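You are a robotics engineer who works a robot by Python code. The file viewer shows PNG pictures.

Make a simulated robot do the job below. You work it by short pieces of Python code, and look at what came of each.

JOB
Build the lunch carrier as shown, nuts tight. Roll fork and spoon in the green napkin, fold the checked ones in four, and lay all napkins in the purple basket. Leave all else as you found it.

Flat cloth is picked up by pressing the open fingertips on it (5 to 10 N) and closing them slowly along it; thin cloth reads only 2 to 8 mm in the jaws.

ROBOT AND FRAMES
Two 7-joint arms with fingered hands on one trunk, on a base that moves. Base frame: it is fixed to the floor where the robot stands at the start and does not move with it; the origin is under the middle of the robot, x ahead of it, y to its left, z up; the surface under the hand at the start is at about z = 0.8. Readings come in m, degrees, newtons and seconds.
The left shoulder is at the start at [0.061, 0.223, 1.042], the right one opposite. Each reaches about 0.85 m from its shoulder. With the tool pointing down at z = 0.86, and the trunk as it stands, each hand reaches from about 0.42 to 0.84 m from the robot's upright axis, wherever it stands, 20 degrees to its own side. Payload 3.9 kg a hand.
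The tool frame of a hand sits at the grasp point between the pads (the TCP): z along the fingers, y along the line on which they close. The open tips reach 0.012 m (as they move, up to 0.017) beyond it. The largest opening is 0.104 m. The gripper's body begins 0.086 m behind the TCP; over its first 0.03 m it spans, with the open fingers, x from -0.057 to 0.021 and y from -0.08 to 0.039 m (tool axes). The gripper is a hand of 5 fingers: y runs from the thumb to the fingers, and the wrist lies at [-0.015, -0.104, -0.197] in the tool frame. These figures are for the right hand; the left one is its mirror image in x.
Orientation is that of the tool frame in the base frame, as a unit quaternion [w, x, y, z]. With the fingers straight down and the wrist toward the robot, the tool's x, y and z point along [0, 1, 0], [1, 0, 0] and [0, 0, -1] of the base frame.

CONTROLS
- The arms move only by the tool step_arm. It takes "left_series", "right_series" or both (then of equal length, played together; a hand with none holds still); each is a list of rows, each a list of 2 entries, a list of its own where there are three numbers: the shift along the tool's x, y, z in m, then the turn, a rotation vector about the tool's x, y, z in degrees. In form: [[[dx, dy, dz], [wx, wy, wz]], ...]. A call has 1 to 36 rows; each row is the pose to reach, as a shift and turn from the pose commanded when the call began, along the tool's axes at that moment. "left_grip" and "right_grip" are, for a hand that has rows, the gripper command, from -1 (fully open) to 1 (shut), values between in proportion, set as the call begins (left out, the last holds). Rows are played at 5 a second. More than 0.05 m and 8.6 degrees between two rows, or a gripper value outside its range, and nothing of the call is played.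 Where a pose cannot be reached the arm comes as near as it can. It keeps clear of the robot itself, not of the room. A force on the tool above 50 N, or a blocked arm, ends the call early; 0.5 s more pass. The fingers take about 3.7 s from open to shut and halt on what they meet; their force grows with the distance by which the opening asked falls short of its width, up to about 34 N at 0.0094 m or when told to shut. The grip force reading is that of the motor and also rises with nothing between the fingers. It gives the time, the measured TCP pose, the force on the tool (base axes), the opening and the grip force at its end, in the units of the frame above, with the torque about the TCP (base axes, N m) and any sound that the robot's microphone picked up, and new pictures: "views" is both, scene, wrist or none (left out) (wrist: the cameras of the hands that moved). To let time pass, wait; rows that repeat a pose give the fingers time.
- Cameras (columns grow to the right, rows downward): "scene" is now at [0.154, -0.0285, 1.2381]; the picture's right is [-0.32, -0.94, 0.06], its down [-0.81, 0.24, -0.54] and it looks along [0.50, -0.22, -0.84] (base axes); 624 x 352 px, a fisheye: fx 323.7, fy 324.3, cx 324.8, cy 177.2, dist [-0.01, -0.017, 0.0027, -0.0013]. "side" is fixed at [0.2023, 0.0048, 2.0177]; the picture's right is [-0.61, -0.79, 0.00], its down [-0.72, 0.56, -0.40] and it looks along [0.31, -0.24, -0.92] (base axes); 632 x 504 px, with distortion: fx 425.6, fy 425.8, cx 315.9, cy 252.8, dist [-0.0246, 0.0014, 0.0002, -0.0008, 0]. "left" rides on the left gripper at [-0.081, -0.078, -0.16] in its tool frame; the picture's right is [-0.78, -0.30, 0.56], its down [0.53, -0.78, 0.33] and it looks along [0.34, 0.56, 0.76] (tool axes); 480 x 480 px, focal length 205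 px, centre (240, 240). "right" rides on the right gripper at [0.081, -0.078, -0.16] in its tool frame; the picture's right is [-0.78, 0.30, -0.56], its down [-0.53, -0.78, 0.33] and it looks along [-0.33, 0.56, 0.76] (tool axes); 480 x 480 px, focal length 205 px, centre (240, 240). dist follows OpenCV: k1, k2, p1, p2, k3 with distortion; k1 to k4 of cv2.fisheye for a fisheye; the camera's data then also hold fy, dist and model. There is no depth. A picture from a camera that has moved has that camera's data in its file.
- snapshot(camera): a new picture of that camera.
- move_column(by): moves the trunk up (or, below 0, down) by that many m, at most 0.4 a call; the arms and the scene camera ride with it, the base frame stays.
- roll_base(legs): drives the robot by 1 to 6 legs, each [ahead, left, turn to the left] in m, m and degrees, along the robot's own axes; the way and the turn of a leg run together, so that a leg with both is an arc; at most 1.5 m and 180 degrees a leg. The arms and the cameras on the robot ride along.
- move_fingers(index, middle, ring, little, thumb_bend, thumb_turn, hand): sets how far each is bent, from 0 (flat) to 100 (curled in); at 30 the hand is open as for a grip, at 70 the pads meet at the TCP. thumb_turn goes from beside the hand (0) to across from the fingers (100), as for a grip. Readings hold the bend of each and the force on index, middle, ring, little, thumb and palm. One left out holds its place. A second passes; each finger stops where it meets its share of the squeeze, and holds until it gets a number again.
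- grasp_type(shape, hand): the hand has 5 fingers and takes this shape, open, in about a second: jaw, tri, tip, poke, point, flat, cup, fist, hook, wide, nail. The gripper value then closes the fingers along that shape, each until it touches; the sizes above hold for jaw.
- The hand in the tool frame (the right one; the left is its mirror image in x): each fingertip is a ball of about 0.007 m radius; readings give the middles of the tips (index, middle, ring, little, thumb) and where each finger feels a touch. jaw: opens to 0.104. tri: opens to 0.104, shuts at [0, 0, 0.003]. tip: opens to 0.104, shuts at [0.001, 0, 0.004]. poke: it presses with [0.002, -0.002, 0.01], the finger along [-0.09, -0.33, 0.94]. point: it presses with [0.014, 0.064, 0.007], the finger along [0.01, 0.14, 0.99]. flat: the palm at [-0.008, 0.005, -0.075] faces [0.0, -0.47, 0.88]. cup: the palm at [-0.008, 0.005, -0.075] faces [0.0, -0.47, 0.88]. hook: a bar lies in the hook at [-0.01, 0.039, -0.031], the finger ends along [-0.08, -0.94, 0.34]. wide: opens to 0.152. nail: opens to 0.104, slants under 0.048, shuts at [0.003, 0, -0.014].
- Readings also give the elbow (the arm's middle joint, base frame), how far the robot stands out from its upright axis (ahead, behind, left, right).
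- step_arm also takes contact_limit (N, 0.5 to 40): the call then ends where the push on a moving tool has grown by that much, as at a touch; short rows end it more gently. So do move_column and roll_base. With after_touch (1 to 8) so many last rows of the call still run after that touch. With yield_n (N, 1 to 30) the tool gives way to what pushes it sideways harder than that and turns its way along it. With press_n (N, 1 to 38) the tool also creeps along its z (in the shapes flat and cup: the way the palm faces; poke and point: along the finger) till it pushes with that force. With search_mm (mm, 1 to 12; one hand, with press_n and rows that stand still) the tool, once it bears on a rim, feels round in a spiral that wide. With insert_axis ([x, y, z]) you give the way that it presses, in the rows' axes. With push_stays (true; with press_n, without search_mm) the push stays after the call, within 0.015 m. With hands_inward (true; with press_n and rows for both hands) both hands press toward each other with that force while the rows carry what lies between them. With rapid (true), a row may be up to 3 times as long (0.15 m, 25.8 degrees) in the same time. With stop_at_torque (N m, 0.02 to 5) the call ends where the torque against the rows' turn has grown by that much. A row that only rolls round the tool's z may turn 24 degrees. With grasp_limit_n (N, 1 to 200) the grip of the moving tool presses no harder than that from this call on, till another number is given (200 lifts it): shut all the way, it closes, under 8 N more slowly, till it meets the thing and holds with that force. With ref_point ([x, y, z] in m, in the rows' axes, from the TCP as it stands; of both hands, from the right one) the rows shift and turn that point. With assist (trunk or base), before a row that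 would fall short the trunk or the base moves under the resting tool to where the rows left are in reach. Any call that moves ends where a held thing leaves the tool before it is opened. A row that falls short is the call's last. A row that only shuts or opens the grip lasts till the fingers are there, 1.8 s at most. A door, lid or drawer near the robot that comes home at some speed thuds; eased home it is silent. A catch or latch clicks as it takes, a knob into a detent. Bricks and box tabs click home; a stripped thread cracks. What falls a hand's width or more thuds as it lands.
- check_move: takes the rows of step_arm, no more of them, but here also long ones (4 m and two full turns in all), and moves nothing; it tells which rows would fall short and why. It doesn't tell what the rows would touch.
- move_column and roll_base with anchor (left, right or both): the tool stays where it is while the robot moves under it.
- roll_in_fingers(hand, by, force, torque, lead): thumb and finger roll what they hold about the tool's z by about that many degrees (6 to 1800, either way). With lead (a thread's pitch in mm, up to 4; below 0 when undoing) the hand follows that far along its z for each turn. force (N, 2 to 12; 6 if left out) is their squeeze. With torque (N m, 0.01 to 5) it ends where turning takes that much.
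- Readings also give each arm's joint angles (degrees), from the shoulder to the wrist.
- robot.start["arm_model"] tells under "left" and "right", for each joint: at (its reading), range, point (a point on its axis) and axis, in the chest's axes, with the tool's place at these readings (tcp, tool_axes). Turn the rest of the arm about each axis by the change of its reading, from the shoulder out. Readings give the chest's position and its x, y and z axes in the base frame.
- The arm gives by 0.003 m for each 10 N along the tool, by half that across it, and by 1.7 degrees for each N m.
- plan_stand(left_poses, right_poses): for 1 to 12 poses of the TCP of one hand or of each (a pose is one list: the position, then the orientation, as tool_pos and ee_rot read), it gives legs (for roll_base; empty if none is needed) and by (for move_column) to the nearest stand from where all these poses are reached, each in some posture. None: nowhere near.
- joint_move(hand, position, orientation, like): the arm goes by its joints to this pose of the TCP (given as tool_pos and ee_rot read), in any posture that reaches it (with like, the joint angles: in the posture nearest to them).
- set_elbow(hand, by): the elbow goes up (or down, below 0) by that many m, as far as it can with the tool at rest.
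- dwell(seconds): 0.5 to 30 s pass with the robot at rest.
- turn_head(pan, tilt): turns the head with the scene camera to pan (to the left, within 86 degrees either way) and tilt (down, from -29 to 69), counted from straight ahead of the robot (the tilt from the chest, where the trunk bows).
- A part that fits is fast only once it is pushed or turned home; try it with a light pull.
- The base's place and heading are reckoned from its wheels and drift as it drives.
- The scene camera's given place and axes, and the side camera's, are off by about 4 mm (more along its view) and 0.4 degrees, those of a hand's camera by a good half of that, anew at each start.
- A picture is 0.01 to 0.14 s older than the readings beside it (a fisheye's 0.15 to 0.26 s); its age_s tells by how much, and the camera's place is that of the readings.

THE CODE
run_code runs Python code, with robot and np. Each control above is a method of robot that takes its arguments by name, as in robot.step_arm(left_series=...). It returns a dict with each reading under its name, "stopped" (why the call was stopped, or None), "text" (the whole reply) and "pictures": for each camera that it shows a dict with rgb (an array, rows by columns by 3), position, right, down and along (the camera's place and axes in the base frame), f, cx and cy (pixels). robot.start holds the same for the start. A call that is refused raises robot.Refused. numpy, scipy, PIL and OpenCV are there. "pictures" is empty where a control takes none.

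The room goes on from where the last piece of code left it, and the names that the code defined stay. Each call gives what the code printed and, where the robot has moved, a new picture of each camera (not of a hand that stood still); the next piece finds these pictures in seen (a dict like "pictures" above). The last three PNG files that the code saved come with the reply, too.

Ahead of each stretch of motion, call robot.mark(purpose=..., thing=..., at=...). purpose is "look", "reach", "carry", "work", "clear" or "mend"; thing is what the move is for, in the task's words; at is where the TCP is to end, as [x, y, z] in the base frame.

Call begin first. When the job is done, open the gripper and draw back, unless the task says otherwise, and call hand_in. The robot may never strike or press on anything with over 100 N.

Request:
begin()

```text
The code runs in /workdir/runs/start0.
time: 0.0
left_tool_pos: [0.5023, -0.0394, 0.9956]
left_ee_rot: [0.0, 0.707, 0.707, 0.0]
left_ft_force: [0.0, 0.0, 0.0]
left_moment: [0.0, 0.0, 0.0]
left_grip_width: 0.1037
left_grasp_force: 0.0
left_shape: jaw
left_bend: [30.0, 30.0, 30.0, 30.0, 30.0, 97.0]
left_finger forces: [0.0, 0.0, 0.1, 0.0, 0.1, 0.1]
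left_fingertips: [[-0.0052, 0.0584, 0.0031], [0.0104, 0.0586, 0.0035], [0.0271, 0.0605, 0.0001], [0.0429, 0.0574, -0.0199], [0.0002, -0.0589, 0.0017]]
left_joint angles: [117.1, 12.5, -81.5, 98.2, 71.0, -96.4, 83.3]
left_elbow: [0.37, 0.274, 1.139]
right_tool_pos: [0.3423, -0.4068, 0.9643]
right_ee_rot: [-0.001, 0.707, 0.707, 0.001]
right_ft_force: [0.0, 0.0, 0.0]
right_moment: [0.0, 0.0, 0.0]
right_grip_width: 0.1037
right_grasp_force: 0.1
right_shape: jaw
right_bend: [30.0, 30.0, 30.0, 30.0, 30.0, 97.0]
right_finger forces: [0.0, 0.1, 0.0, 0.0, 0.0, 0.0]
right_fingertips: [[0.0059, 0.0581, 0.0032], [-0.0099, 0.0589, 0.0042], [-0.0287, 0.0592, 0.0], [-0.0426, 0.0564, -0.0186], [-0.0001, -0.0588, 0.0022]]
right_joint angles: [50.1, 130.2, -33.8, 132.7, 107.9, -44.1, 21.4]
right_elbow: [-0.056, -0.481, 1.209]
trunk travel left (down, up): [-0.168, 0.224]
robot x, y, heading: [0.0, -0.0018, -0.0]
stands out: [0.58, 0.43, 0.33, 0.56]
chest position: [0.0223, -0.0019, 1.0489]
chest axes: [[0.984, 0.0003, -0.1784], [0.0, 1.0, 0.0018], [0.1784, -0.0018, 0.984]]
head pan, tilt: [-19.1, 47.4]
at 0 s; pictures: scene, right, left, side
```

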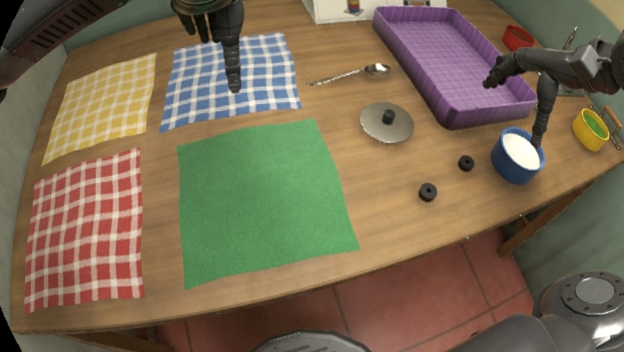

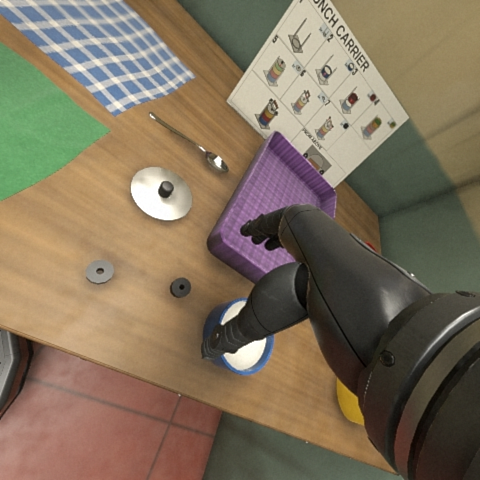

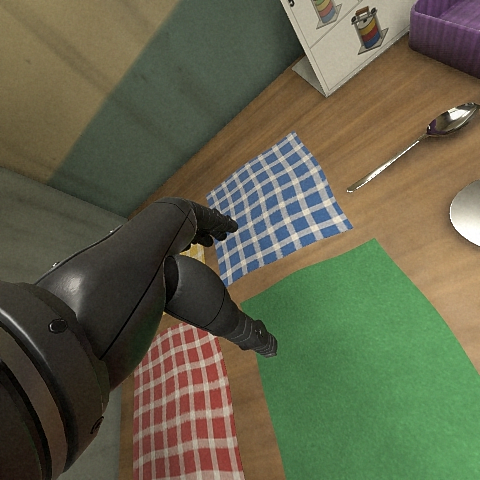

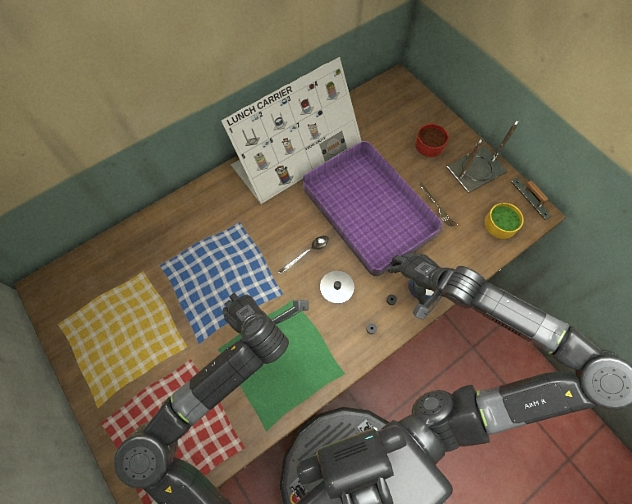

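```python
import numpy as np, cv2, os
from PIL import Image
st=robot.start
print(st.keys())
for k,p in st['pictures'].items():
    print(k,{kk:(vv if kk!='rgb' else vv.shape) for kk,vv in p.items()})
print(st['arm_model'])
def crop(p,x0,y0,x1,y1,s,name):
    im=Image.fromarray(p['rgb']).crop((x0,y0,x1,y1))
    im=im.resize((int((x1-x0)*s),int((y1-y0)*s)),Image.LANCZOS); im.save(name)
P=st['pictures']
crop(P['side'],210,45,370,215,6,'a.png')
crop(P['right'],215,0,420,200,5,'b.png')
crop(P['side'],390,100,580,260,6,'c.png')
print(os.getcwd(), os.listdir('.'))
```

```text
dict_keys(['stopped', 'text', 'time', 'left_tool_pos', 'left_ee_rot', 'left_ft_force', 'left_moment', 'left_grip_width', 'left_grasp_force', 'left_shape', 'left_bend', 'left_finger forces', 'left_fingertips', 'left_joint angles', 'left_elbow', 'right_tool_pos', 'right_ee_rot', 'right_ft_force', 'right_moment', 'right_grip_width', 'right_grasp_force', 'right_shape', 'right_bend', 'right_finger forces', 'right_fingertips', 'right_joint angles', 'right_elbow', 'trunk travel left (down, up)', 'robot x, y, heading', 'stands out', 'chest position', 'chest axes', 'head pan, tilt', 'pictures', 'arm_model'])
scene {'position': array([ 0.154 , -0.0285,  1.2381]), 'right': array([-0.3222, -0.945 ,  0.0567]), 'down': array([-0.8053,  0.2421, -0.5412]), 'along': array([ 0.4977, -0.22  , -0.839 ]), 'f': 323.7, 'cx': 324.8, 'cy': 177.2, 'fy': 324.3, 'dist': array([-0.01  , -0.017 ,  0.0027, -0.0013]), 'model': 'fisheye', 'age_s': 0.213, 'rgb': (352, 624, 3)}
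right {'position': array([ 0.2639, -0.3272,  1.1241]), 'right': array([ 0.2971, -0.7762,  0.556 ]), 'down': array([-0.7768, -0.5352, -0.332 ]), 'along': array([ 0.5553, -0.3333, -0.7619]), 'f': 204.8, 'cx': 240.0, 'cy': 240.0, 'age_s': 0.022, 'rgb': (480, 480, 3)}
left {'position': array([ 0.4228, -0.1205,  1.1553]), 'right': array([-0.2954, -0.7763, -0.5568]), 'down': array([-0.7779,  0.5339, -0.3316]), 'along': array([ 0.5547,  0.3352, -0.7616]), 'f': 204.8, 'cx': 240.0, 'cy': 240.0, 'age_s': 0.041, 'rgb': (480, 480, 3)}
side {'position': array([0.2023, 0.0048, 2.0177]), 'right': array([-0.6141, -0.7892,  0.    ]), 'down': array([-0.7246,  0.5638, -0.3962]), 'along': array([ 0.3127, -0.2433, -0.9181]), 'f': 425.6, 'cx': 315.9, 'cy': 252.8, 'fy': 425.8, 'dist': array([-0.0246,  0.0014,  0.0002, -0.0008,  0.    ]), 'model': 'radial', 'age_s': 0.032, 'rgb': (504, 632, 3)}
{'left': {'at': [117.11, 12.46, -81.54, 98.25, 71.01, -96.41, 83.3], 'range': [[-66.0, 170.0], [-23.0, 147.0], [-147.0, 147.0], [2.0, 144.0], [-164.0, 164.0], [-115.0, 115.0], [-172.0, 172.0]], 'point': [[0.0391, 0.1554, 0.0002], [0.0392, 0.2249, 0.0001], [0.1246, 0.2462, 0.0439], [0.3263, 0.2765, 0.1506], [0.3435, 0.1826, 0.1759], [0.3428, -0.0203, 0.2096], [0.3832, -0.0204, 0.1723]], 'axis': [[-0.0003, -1.0, 0.0018], [-0.4563, 0.0017, 0.8898], [-0.8689, -0.2163, -0.4452], [0.4796, -0.1454, -0.8654], [0.0034, 0.9865, -0.1639], [-0.6736, -0.1188, -0.7295], [-0.7348, 0.002, 0.6782]], 'slides': [False, False, False, False, False, False, False], 'tcp': [0.4808, -0.0358, 0.0342], 'tool_axes': [[0.0, 1.0, -0.0029], [0.9839, 0.0005, 0.1787], [0.1787, -0.0028, -0.9839]]}, 'right': {'at': [50.1, 130.17, -33.81, 132.67, 107.87, -44.1, 21.43], 'range': [[-66.0, 170.0], [-23.0, 147.0], [-147.0, 147.0], [2.0, 144.0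], [-164.0, 164.0], [-115.0, 115.0], [-172.0, 172.0]], 'point': [[0.039, -0.1517, 0.0008], [0.039, -0.2212, 0.0009], [-0.0097, -0.2962, 0.0417], [-0.1061, -0.4784, 0.1441], [-0.0081, -0.4699, 0.154], [0.1907, -0.4178, 0.1515], [0.2311, -0.4179, 0.1142]], 'axis': [[-0.0003, -1.0, 0.0018], [-0.6409, -0.0012, -0.7676], [-0.4954, -0.7633, 0.4147], [-0.1306, 0.5374, 0.8331], [0.9672, 0.2536, -0.012], [0.2473, -0.9304, 0.2707], [0.7346, -0.0021, -0.6785]], 'slides': [False, False, False, False, False, False, False], 'tcp': [0.3287, -0.4033, -0.024], 'tool_axes': [[0.0006, 1.0, -0.0025], [0.984, -0.0001, 0.1784], [0.1784, -0.0026, -0.984]]}}
/workdir/runs/start0 ['now.json', '.link', '.new', 'a.png', '.mark', 'c.png', '.shown', 'printed.txt', 'pics', 'b.png']
at 0 s; pictures: a.png, b.png, c.png
```

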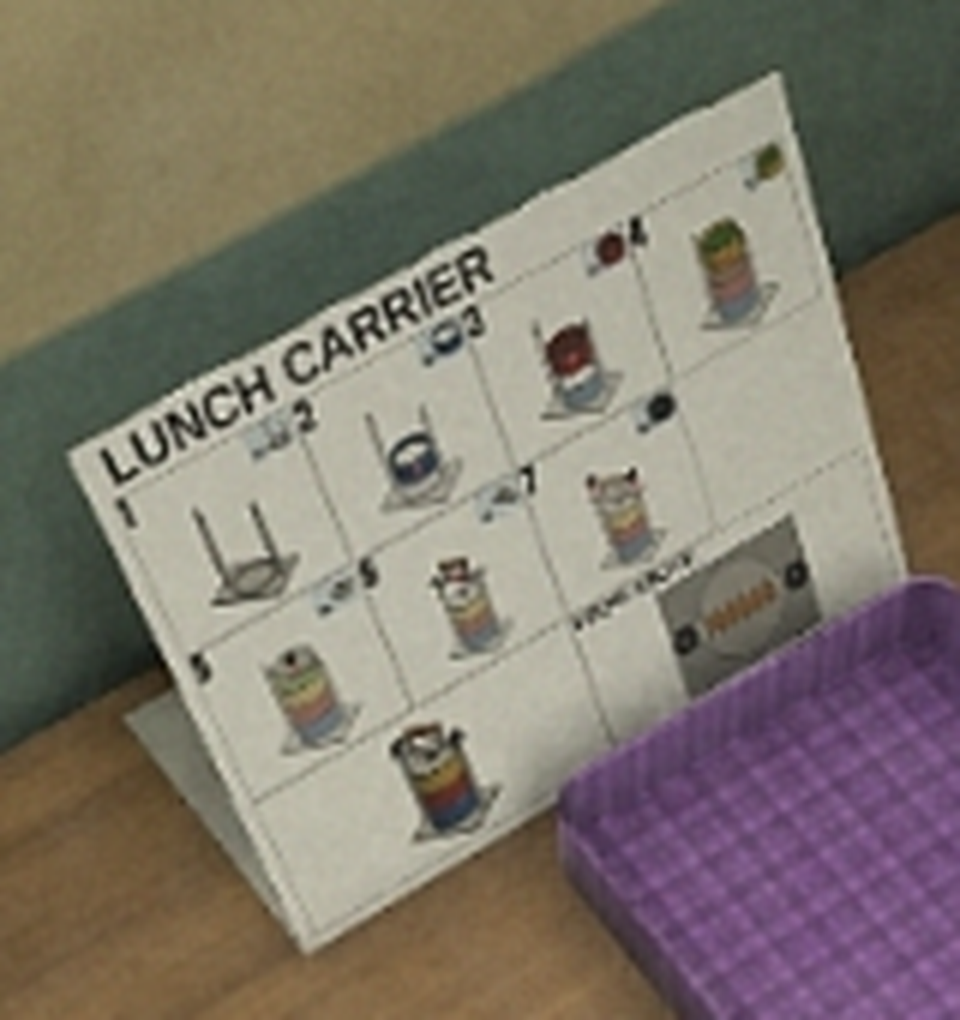

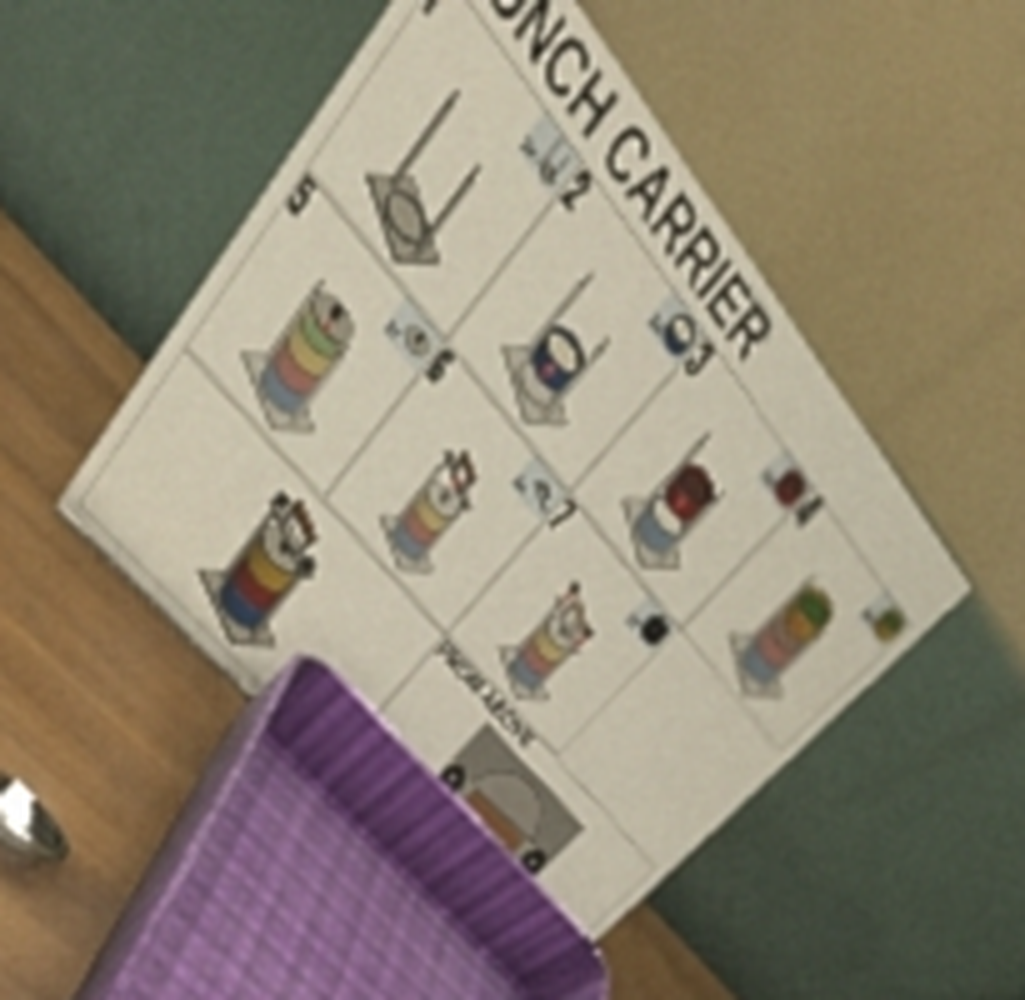

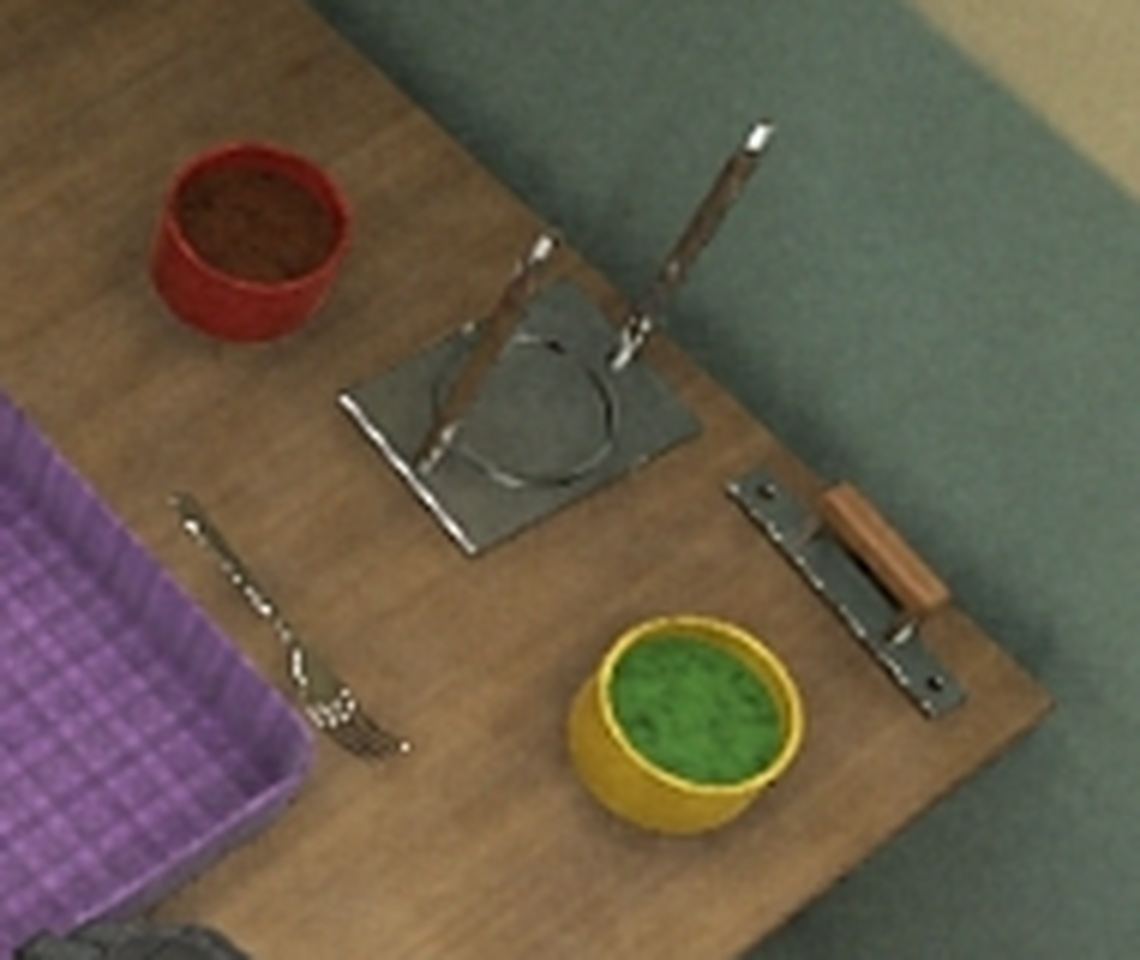

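```python
from scipy.spatial.transform import Rotation as Rot, Slerp
np.set_printoptions(precision=4,suppress=True,linewidth=170)
def camR(p):
    M=np.array([p['right'],p['down'],p['along']],float)
    u,s,vt=np.linalg.svd(M); return u@vt
def proj(p,X):
    X=np.asarray(X,float); sh=X.shape[:-1]
    c=(X.reshape(-1,3)-p['position'])@camR(p).T
    fx=p['f']; fy=p.get('fy',fx); m=p.get('model')
    if m=='fisheye':
        r=np.hypot(c[:,0],c[:,1])+1e-12; th=np.arctan2(r,c[:,2]); k=p['dist']
        td=th*(1+k[0]*th**2+k[1]*th**4+k[2]*th**6+k[3]*th**8)
        x=c[:,0]/r*td; y=c[:,1]/r*td
        bad=th>1.5
    else:
        z=np.where(c[:,2]>1e-4,c[:,2],1e-4)
        x=c[:,0]/z; y=c[:,1]/z; bad=c[:,2]<=1e-4
        if m=='radial':
            k1,k2,p1,p2,k3=p['dist']; r2=x*x+y*y; d=1+k1*r2+k2*r2**2+k3*r2**3
            x,y=x*d+2*p1*x*y+p2*(r2+2*x*x), y*d+p1*(r2+2*y*y)+2*p2*x*y
    uv=np.stack([fx*x+p['cx'],fy*y+p['cy']],1); uv[bad]=-1e4
    return uv.reshape(sh+(2,))
def ray(p,uv):
    uv=np.asarray(uv,float); sh=uv.shape[:-1]; uv=uv.reshape(-1,1,2)
    K=np.array([[p['f'],0,p['cx']],[0,p.get('fy',p['f']),p['cy']],[0,0,1.]]); m=p.get('model')
    if m=='fisheye': n=cv2.fisheye.undistortPoints(uv,K,np.array(p['dist'],float))[:,0]
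    elif m=='radial': n=cv2.undistortPoints(uv,K,np.array(p['dist'],float))[:,0]
    else: n=(uv[:,0]-[p['cx'],p['cy']])/p['f']
    d=np.c_[n,np.ones(len(n))]@camR(p); d/=np.linalg.norm(d,axis=1,keepdims=True)
    return d.reshape(sh+(3,))
def onz(p,uv,z):
    d=ray(p,uv); t=(z-p['position'][2])/d[...,2]
    return p['position']+d*t[...,None]
def tri(obs):
    A=np.zeros((3,3)); b=np.zeros(3)
    for p,uv in obs:
        d=ray(p,uv); M=np.eye(3)-np.outer(d,d); A+=M; b+=M@p['position']
    X=np.linalg.solve(A,b)
    return X,[np.round(proj(p,X)-uv,1) for p,uv in obs]
def avg(cam,n=8):
    ps=[robot.snapshot(camera=cam)['pictures'][cam] for i in range(n)]
    p=dict(ps[-1]); p['rgb']=np.clip(np.mean([q['rgb'].astype(float) for q in ps],0)+.5,0,255).astype(np.uint8); return p
def ortho(p,x0,x1,y0,y1,z,res,name=None,grid=0.05,marks=()):
    # picture: up = +x, left = +y
    H=int(round((x1-x0)/res)); W=int(round((y1-y0)/res))
    xs=x1-(np.arange(H)+.5)*res; ys=y1-(np.arange(W)+.5)*res
    X=np.stack(list(np.meshgrid(xs,ys,indexing='ij'))+[np.full((H,W),z)],-1)
    uv=proj(p,X).astype(np.float32)
    im=cv2.remap(p['rgb'],uv[...,0],uv[...,1],cv2.INTER_CUBIC)
    if grid:
        ov=im.copy()
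        for x in np.arange(np.ceil(x0/grid)*grid,x1,grid):
            r=int((x1-x)/res); cv2.line(ov,(0,r),(W,r),(255,255,255),1)
        for y in np.arange(np.ceil(y0/grid)*grid,y1,grid):
            c=int((y1-y)/res); cv2.line(ov,(c,0),(c,H),(255,255,255),1)
        im=cv2.addWeighted(im,.75,ov,.25,0)
        for x in np.arange(np.ceil(x0/grid)*grid,x1,grid):
            cv2.putText(im,'%.2f'%x,(0,int((x1-x)/res)-2),0,.4,(0,255,255),1)
        for y in np.arange(np.ceil(y0/grid)*grid,y1,grid):
            cv2.putText(im,'%.2f'%y,(int((y1-y)/res)-16,12),0,.4,(0,255,255),1)
    for m in marks:
        c=(int(((y1-m[1])/res-.5)*16),int(((x1-m[0])/res-.5)*16))
        if len(m)>2: cv2.circle(im,c,int(m[2]/res*16),(255,0,255),1,cv2.LINE_AA,4)
        cv2.circle(im,c,24,(255,0,255),-1,cv2.LINE_AA,4)
    if name: Image.fromarray(im).save(name)
    return im
r=robot.snapshot(camera='side'); print(r.keys(), r.get('time'))
S0={c:avg(c) for c in ['side','scene','left','right']}
print(robot.snapshot(camera='side')['text'][:200])
ortho(S0['side'],0.2,0.95,-0.9,0.55,0.8,0.001,'a.png')
ortho(S0['scene'],0.2,0.95,-0.9,0.55,0.8,0.001,'b.png')
ortho(S0['right'],0.2,0.95,-0.9,0.55,0.8,0.001,'c.png')
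```

```text
dict_keys(['stopped', 'text', 'taken', 'pictures']) None
taken
at 0 s; pictures: a.png, b.png, c.png
```

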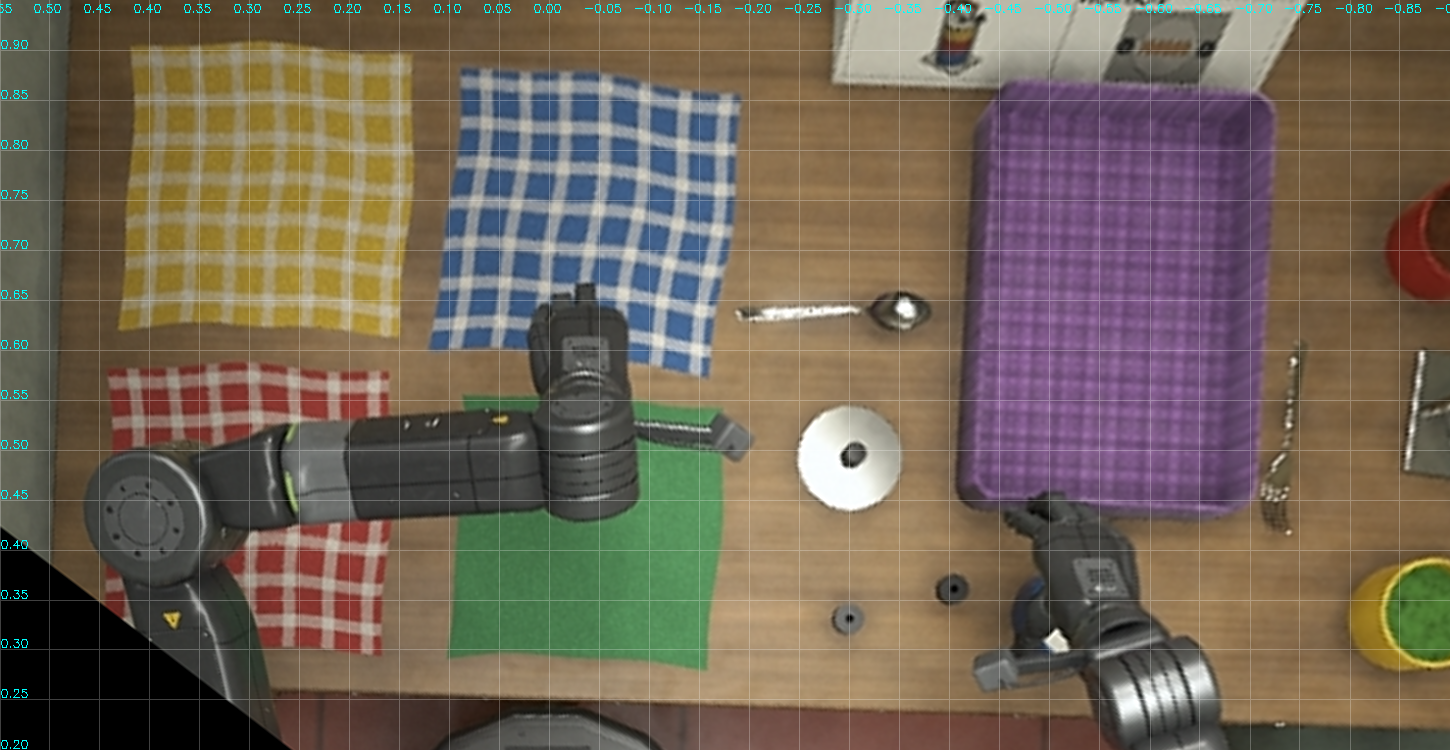

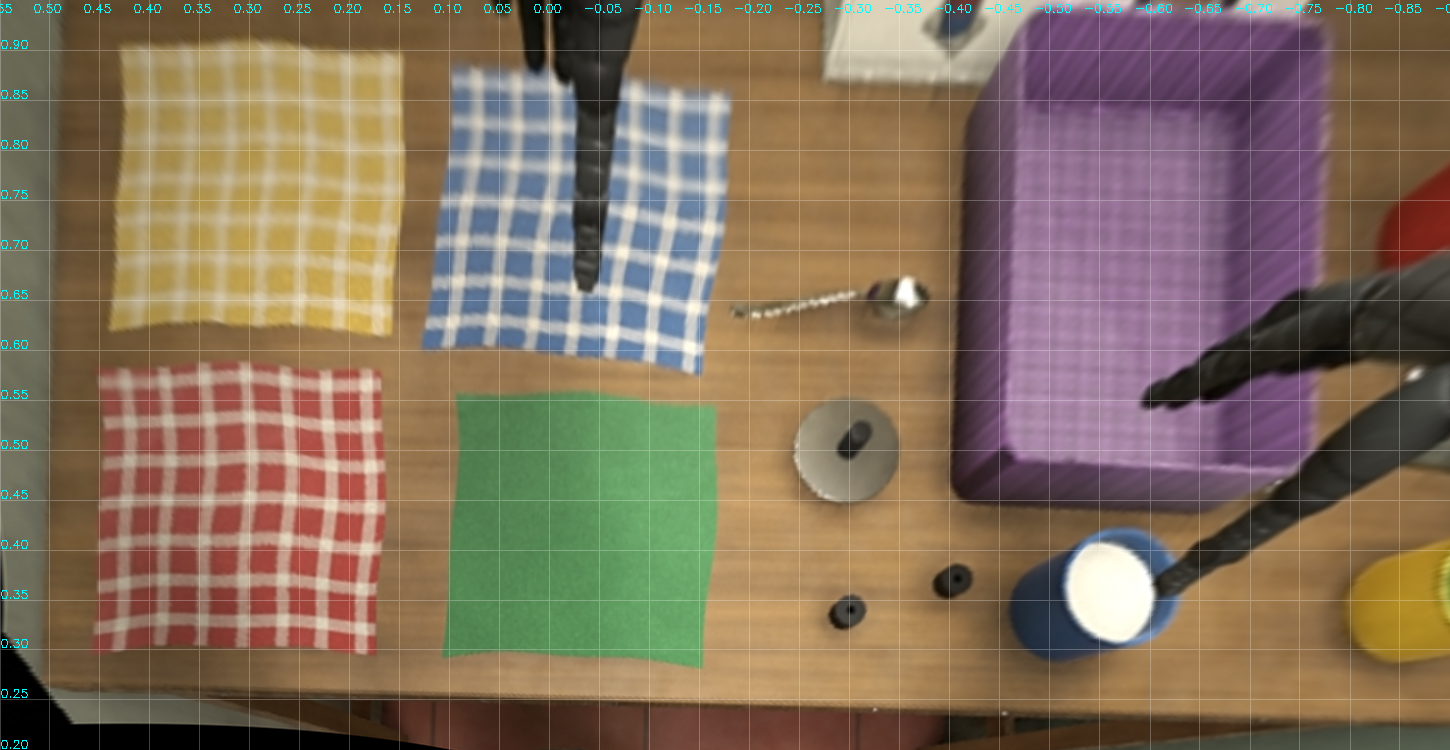

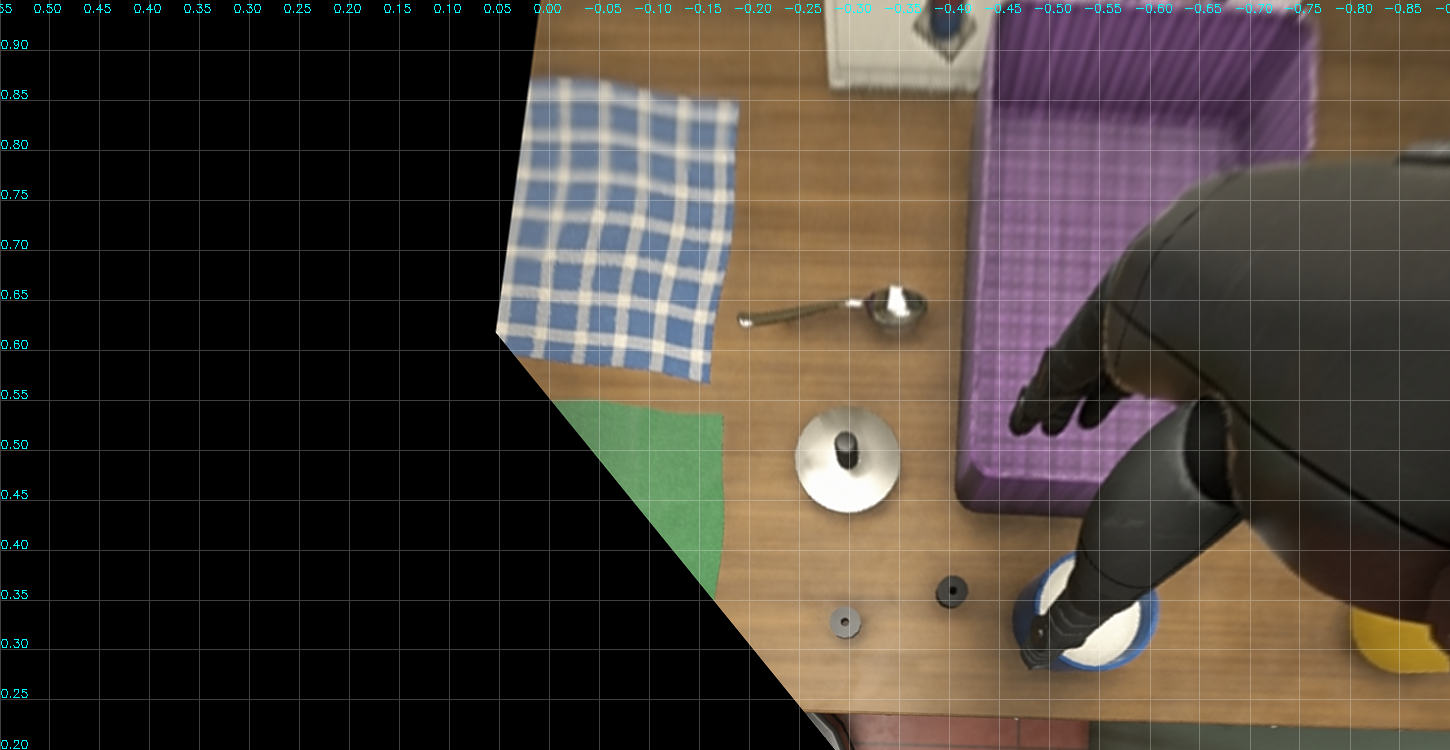

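```python
ortho(S0['side'],0.1,1.2,-1.35,-0.3,0.8,0.001,'a.png')
# card rectification from side and right
def card(p,quad,name,W=1100,H=1000):
    M=cv2.getPerspectiveTransform(np.float32(quad),np.float32([[0,0],[W,0],[W,H],[0,H]]))
    Image.fromarray(cv2.warpPerspective(p['rgb'],M,(W,H),flags=cv2.INTER_CUBIC)).save(name)
card(S0['side'],[[221,120],[340,57],[367,155],[261,203.5]],'b.png')
ortho(S0['side'],-0.9,1.3,-1.5,0.9,0.0,0.002,'c.png',grid=0.1)
```

```text
at 0 s; pictures: a.png, b.png, c.png
```

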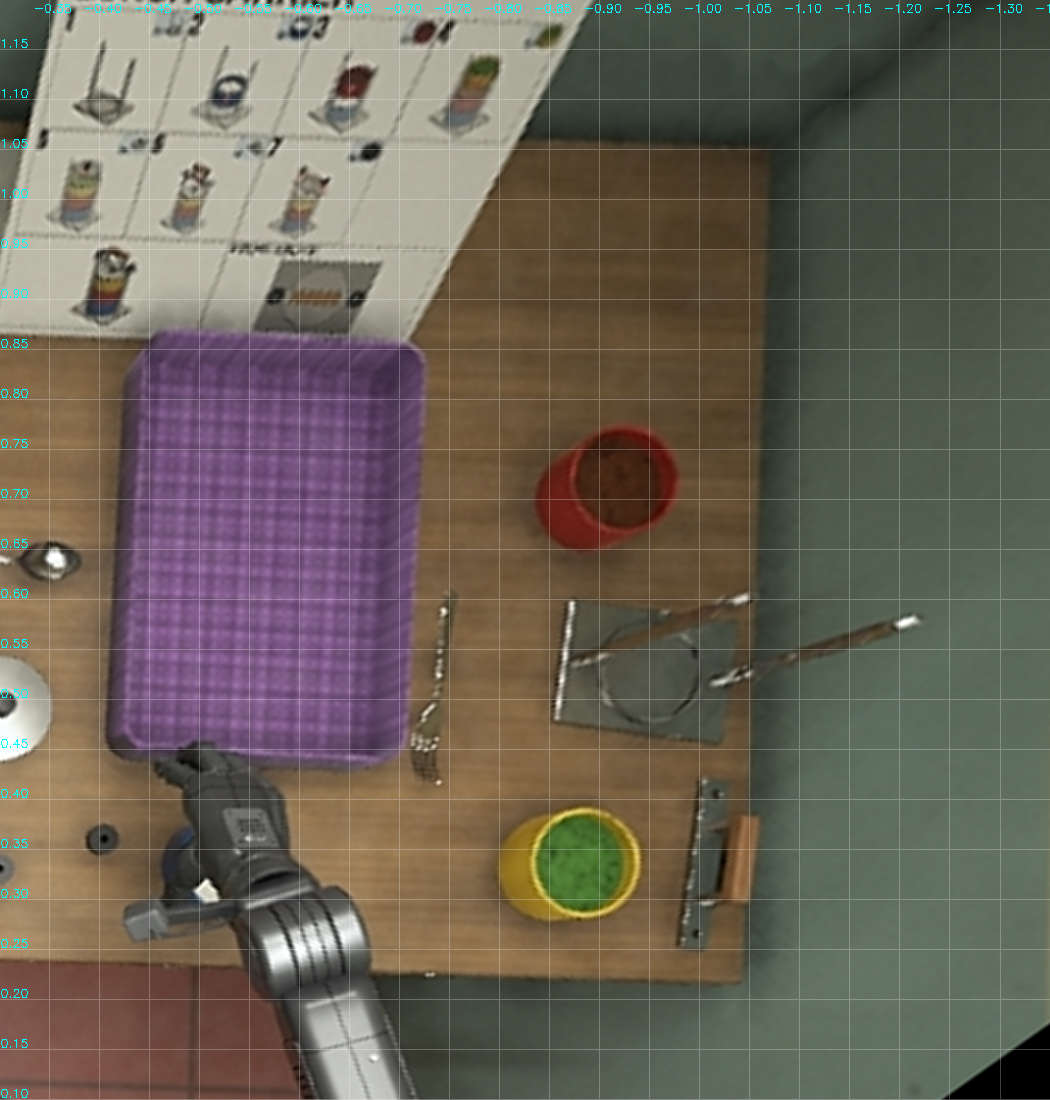

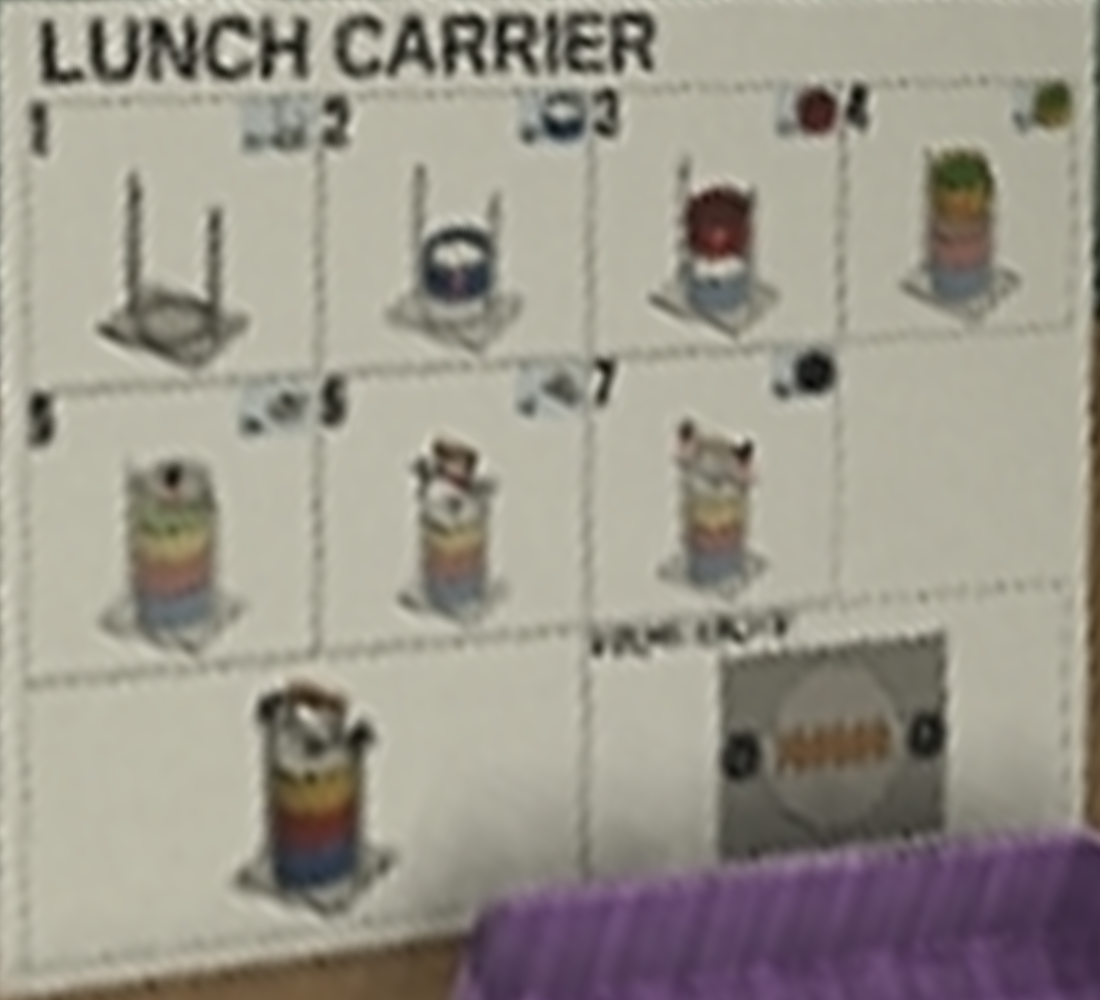

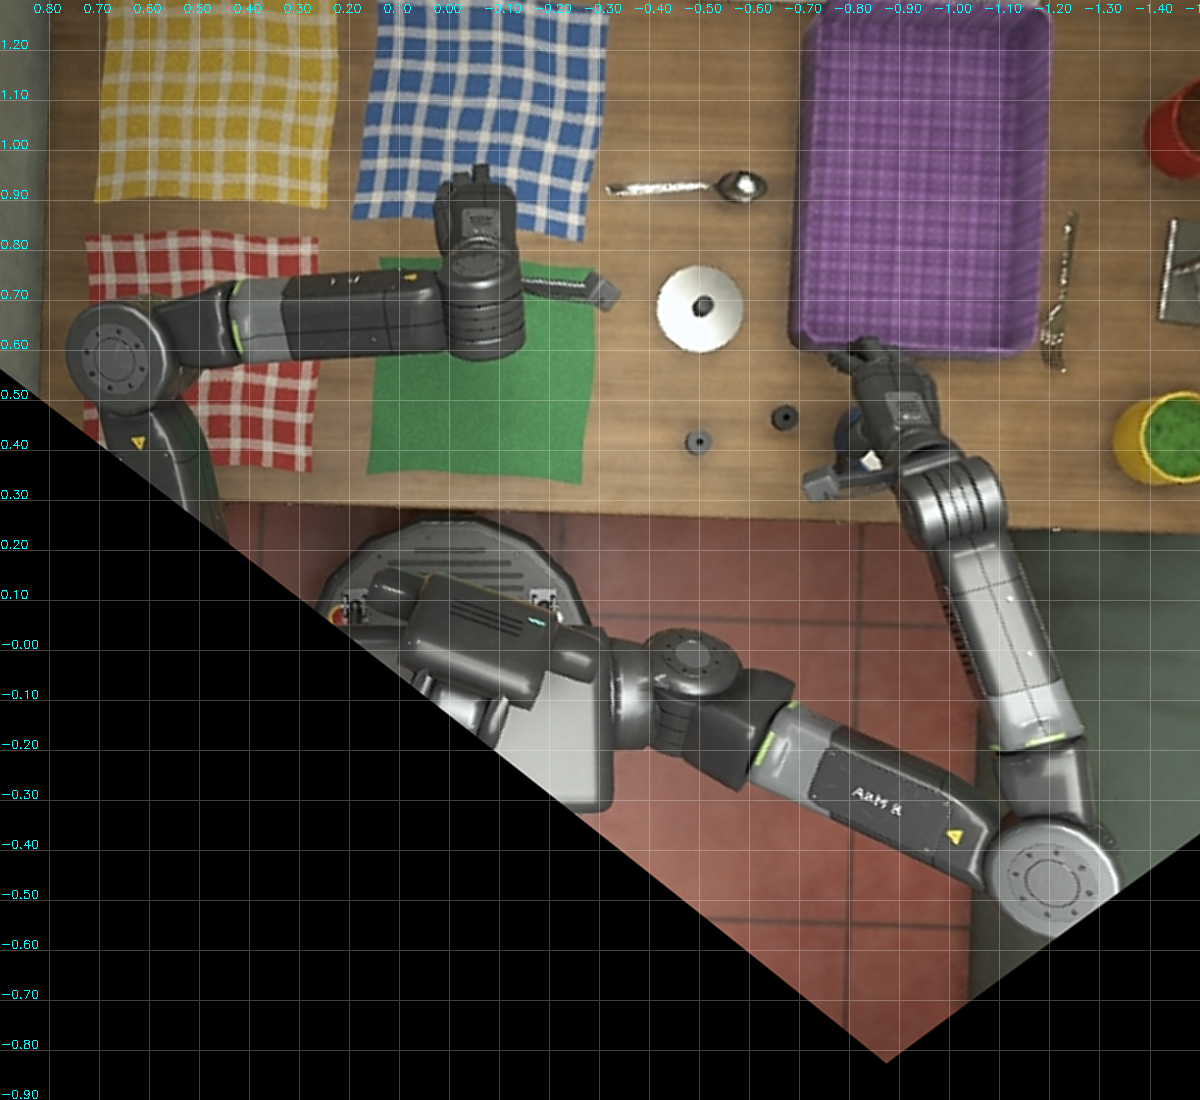

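```python
print([m for m in dir(robot) if not m.startswith('_')])
r=robot.check_move(right_series=[[[0,0,-0.1],[0,0,0]],[[-0.4,0.1,-0.1],[0,0,30]]])
print(r)
def q2R(q): return Rot.from_quat([q[1],q[2],q[3],q[0]]).as_matrix()
def R2q(R):
    q=Rot.from_matrix(R).as_quat(); return [float(q[3]),float(q[0]),float(q[1]),float(q[2])]
def Rdown(yaw=0,pitch=0,roll=0):
    # yaw: heading of tool y (thumb->fingers), deg to the left; pitch>0: fingers lean forward (wrist back and lower); roll about heading
    R0=np.array([[0,1,0],[1,0,0],[0,0,-1.]]).T
    return Rot.from_euler('z',yaw,degrees=True).as_matrix()@Rot.from_euler('x',roll,degrees=True).as_matrix()@Rot.from_euler('y',-pitch,degrees=True).as_matrix()@R0
def pose7(p,R): return [float(v) for v in p]+R2q(R)
print(robot.plan_stand(right_poses=[pose7([0.535,-0.875,0.9],Rdown(-45))]))
```

```text
['Refused', 'start']
{'stopped': None, 'text': 'right hand would fall short: row 2 (row 2: the arm is stretched; short by 0.024 m and 2.0 degrees; no clear posture reaches the last pose from here; it does with the base 0.0 m ahead and -0.1 to the left; it does with the tool turned by [-15.0, -26.0, 0.0] degrees about the base axes; with assist the robot looks for a place from which the rows are in reach)\nright fingertips at the last pose, as now bent (base frame): [[0.495, -0.83, 1.063], [0.487, -0.845, 1.062], [0.479, -0.86, 1.066], [0.469, -0.872, 1.085], [0.39, -0.776, 1.064]]', 'right hand would fall short': 'row 2 (row 2: the arm is stretched; short by 0.024 m and 2.0 degrees; no clear posture reaches the last pose from here; it does with the base 0.0 m ahead and -0.1 to the left; it does with the tool turned by [-15.0, -26.0, 0.0] degrees about the base axes; with assist the robot looks for a place from which the rows are in reach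)', 'right fingertips at the last pose, as now bent (base frame)': [[0.495, -0.83, 1.063], [0.487, -0.845, 1.062], [0.479, -0.86, 1.066], [0.469, -0.872, 1.085], [0.39, -0.776, 1.064]], 'pictures': {}}
{'stopped': None, 'text': 'legs: [[0.15, -0.15, 0.0]]\nby: 0.0', 'legs': [[0.15, -0.15, 0.0]], 'by': 0.0, 'pictures': {}}
at 0 s; pictures: scene, side
```

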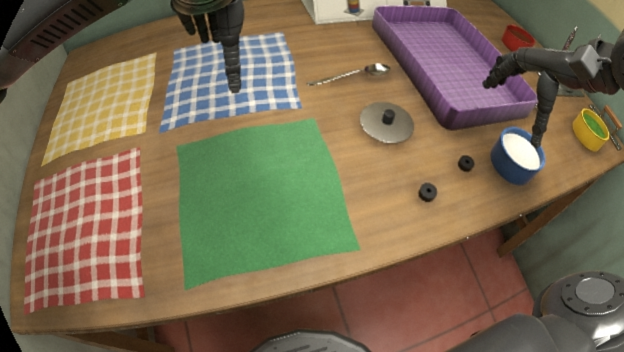

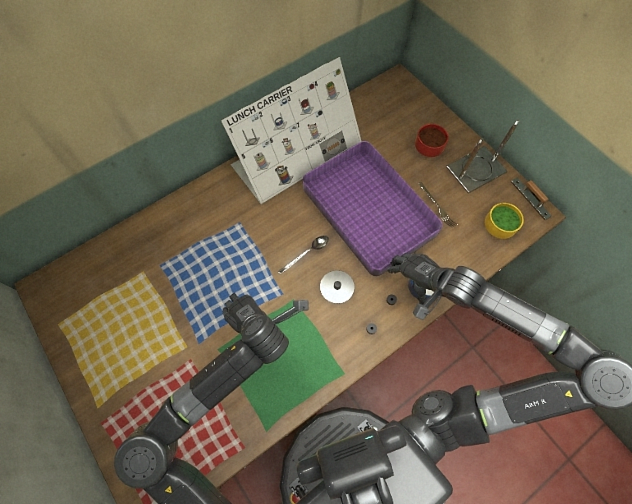

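```python
from scipy.optimize import least_squares
AM=st['arm_model']
def fk_chest(h,q):
    m=AM[h]; R=np.eye(3); t=np.zeros(3); pts=[]
    for i in range(7):
        a=np.array(m['axis'][i]); a=a/np.linalg.norm(a); p=np.array(m['point'][i])
        pts.append(R@p+t)
        Ri=Rot.from_rotvec(a*np.radians(q[i]-m['at'][i])).as_matrix()
        t=R@(p-Ri@p)+t; R=R@Ri
    return R@np.array(m['tcp'])+t, R@np.array(m['tool_axes']).T, np.array(pts)
def chest(r): return np.array(r['chest position']),np.array(r['chest axes']).T
def fk(h,q,ch):
    p,R,pts=fk_chest(h,q); c,C=ch
    return C@p+c, C@R, pts@C.T+c
for h in ['left','right']:
    p,R,pts=fk(h,st[h+'_joint angles'],chest(st)); print(h,p,pts)
def view(p,x0,y0,x1,y1,s,name=None,pts=(),curves=(),tick=10):
    im=cv2.resize(p['rgb'][y0:y1,x0:x1],None,fx=s,fy=s,interpolation=cv2.INTER_CUBIC).copy()
    f=lambda uv:((np.asarray(uv)-[x0,y0]+.5)*s-.5)
    for c in curves:
        cv2.polylines(im,[np.int32(np.clip(f(proj(p,c)),-1e4,1e4)*16)],False,(255,0,255),1,cv2.LINE_AA,4)
    for X in pts:
        u=f(proj(p,X)); cv2.drawMarker(im,(int(round(u[0])),int(round(u[1]))),(0,255,255),cv2.MARKER_CROSS,9,1)
    if tick:
        for x in range(-(-x0//tick)*tick,x1,tick):
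            u=int((x-x0+.5)*s); cv2.line(im,(u,0),(u,6),(0,255,255),1)
            if x%(2*tick)==0: cv2.putText(im,str(x),(u-12,18),0,.4,(0,255,255),1)
        for y in range(-(-y0//tick)*tick,y1,tick):
            u=int((y-y0+.5)*s); cv2.line(im,(0,u),(6,u),(0,255,255),1)
            if y%(2*tick)==0: cv2.putText(im,str(y),(8,u+4),0,.4,(0,255,255),1)
    if name: Image.fromarray(im).save(name)
    return im
def circ(c,r,n=64):
    a=np.linspace(0,2*np.pi,n); return np.c_[c[0]+r*np.cos(a),c[1]+r*np.sin(a),np.full(n,c[2])]
view(S0['scene'],350,90,624,215,5,'a.png')
view(S0['right'],70,150,290,390,5,'b.png')
view(S0['side'],400,105,570,250,8,'c.png')
```

```text
left [ 0.5019 -0.0374  0.997 ] [[ 0.0608  0.1535  1.0424]
 [ 0.0609  0.223   1.0424]
 [ 0.1527  0.2443  1.0703]
 [ 0.3702  0.2747  1.1393]
 [ 0.3918  0.1808  1.1611]
 [ 0.3974 -0.0221  1.1942]
 [ 0.4305 -0.0222  1.1503]]
right [ 0.3413 -0.4049  0.9659] [[ 0.0608 -0.1536  1.0425]
 [ 0.0608 -0.2231  1.0424]
 [ 0.0202 -0.2981  1.0912]
 [-0.0565 -0.4805  1.2089]
 [ 0.0417 -0.472   1.2011]
 [ 0.2369 -0.4198  1.1632]
 [ 0.27   -0.4198  1.1193]]
at 0 s; pictures: a.png, b.png, c.png
```

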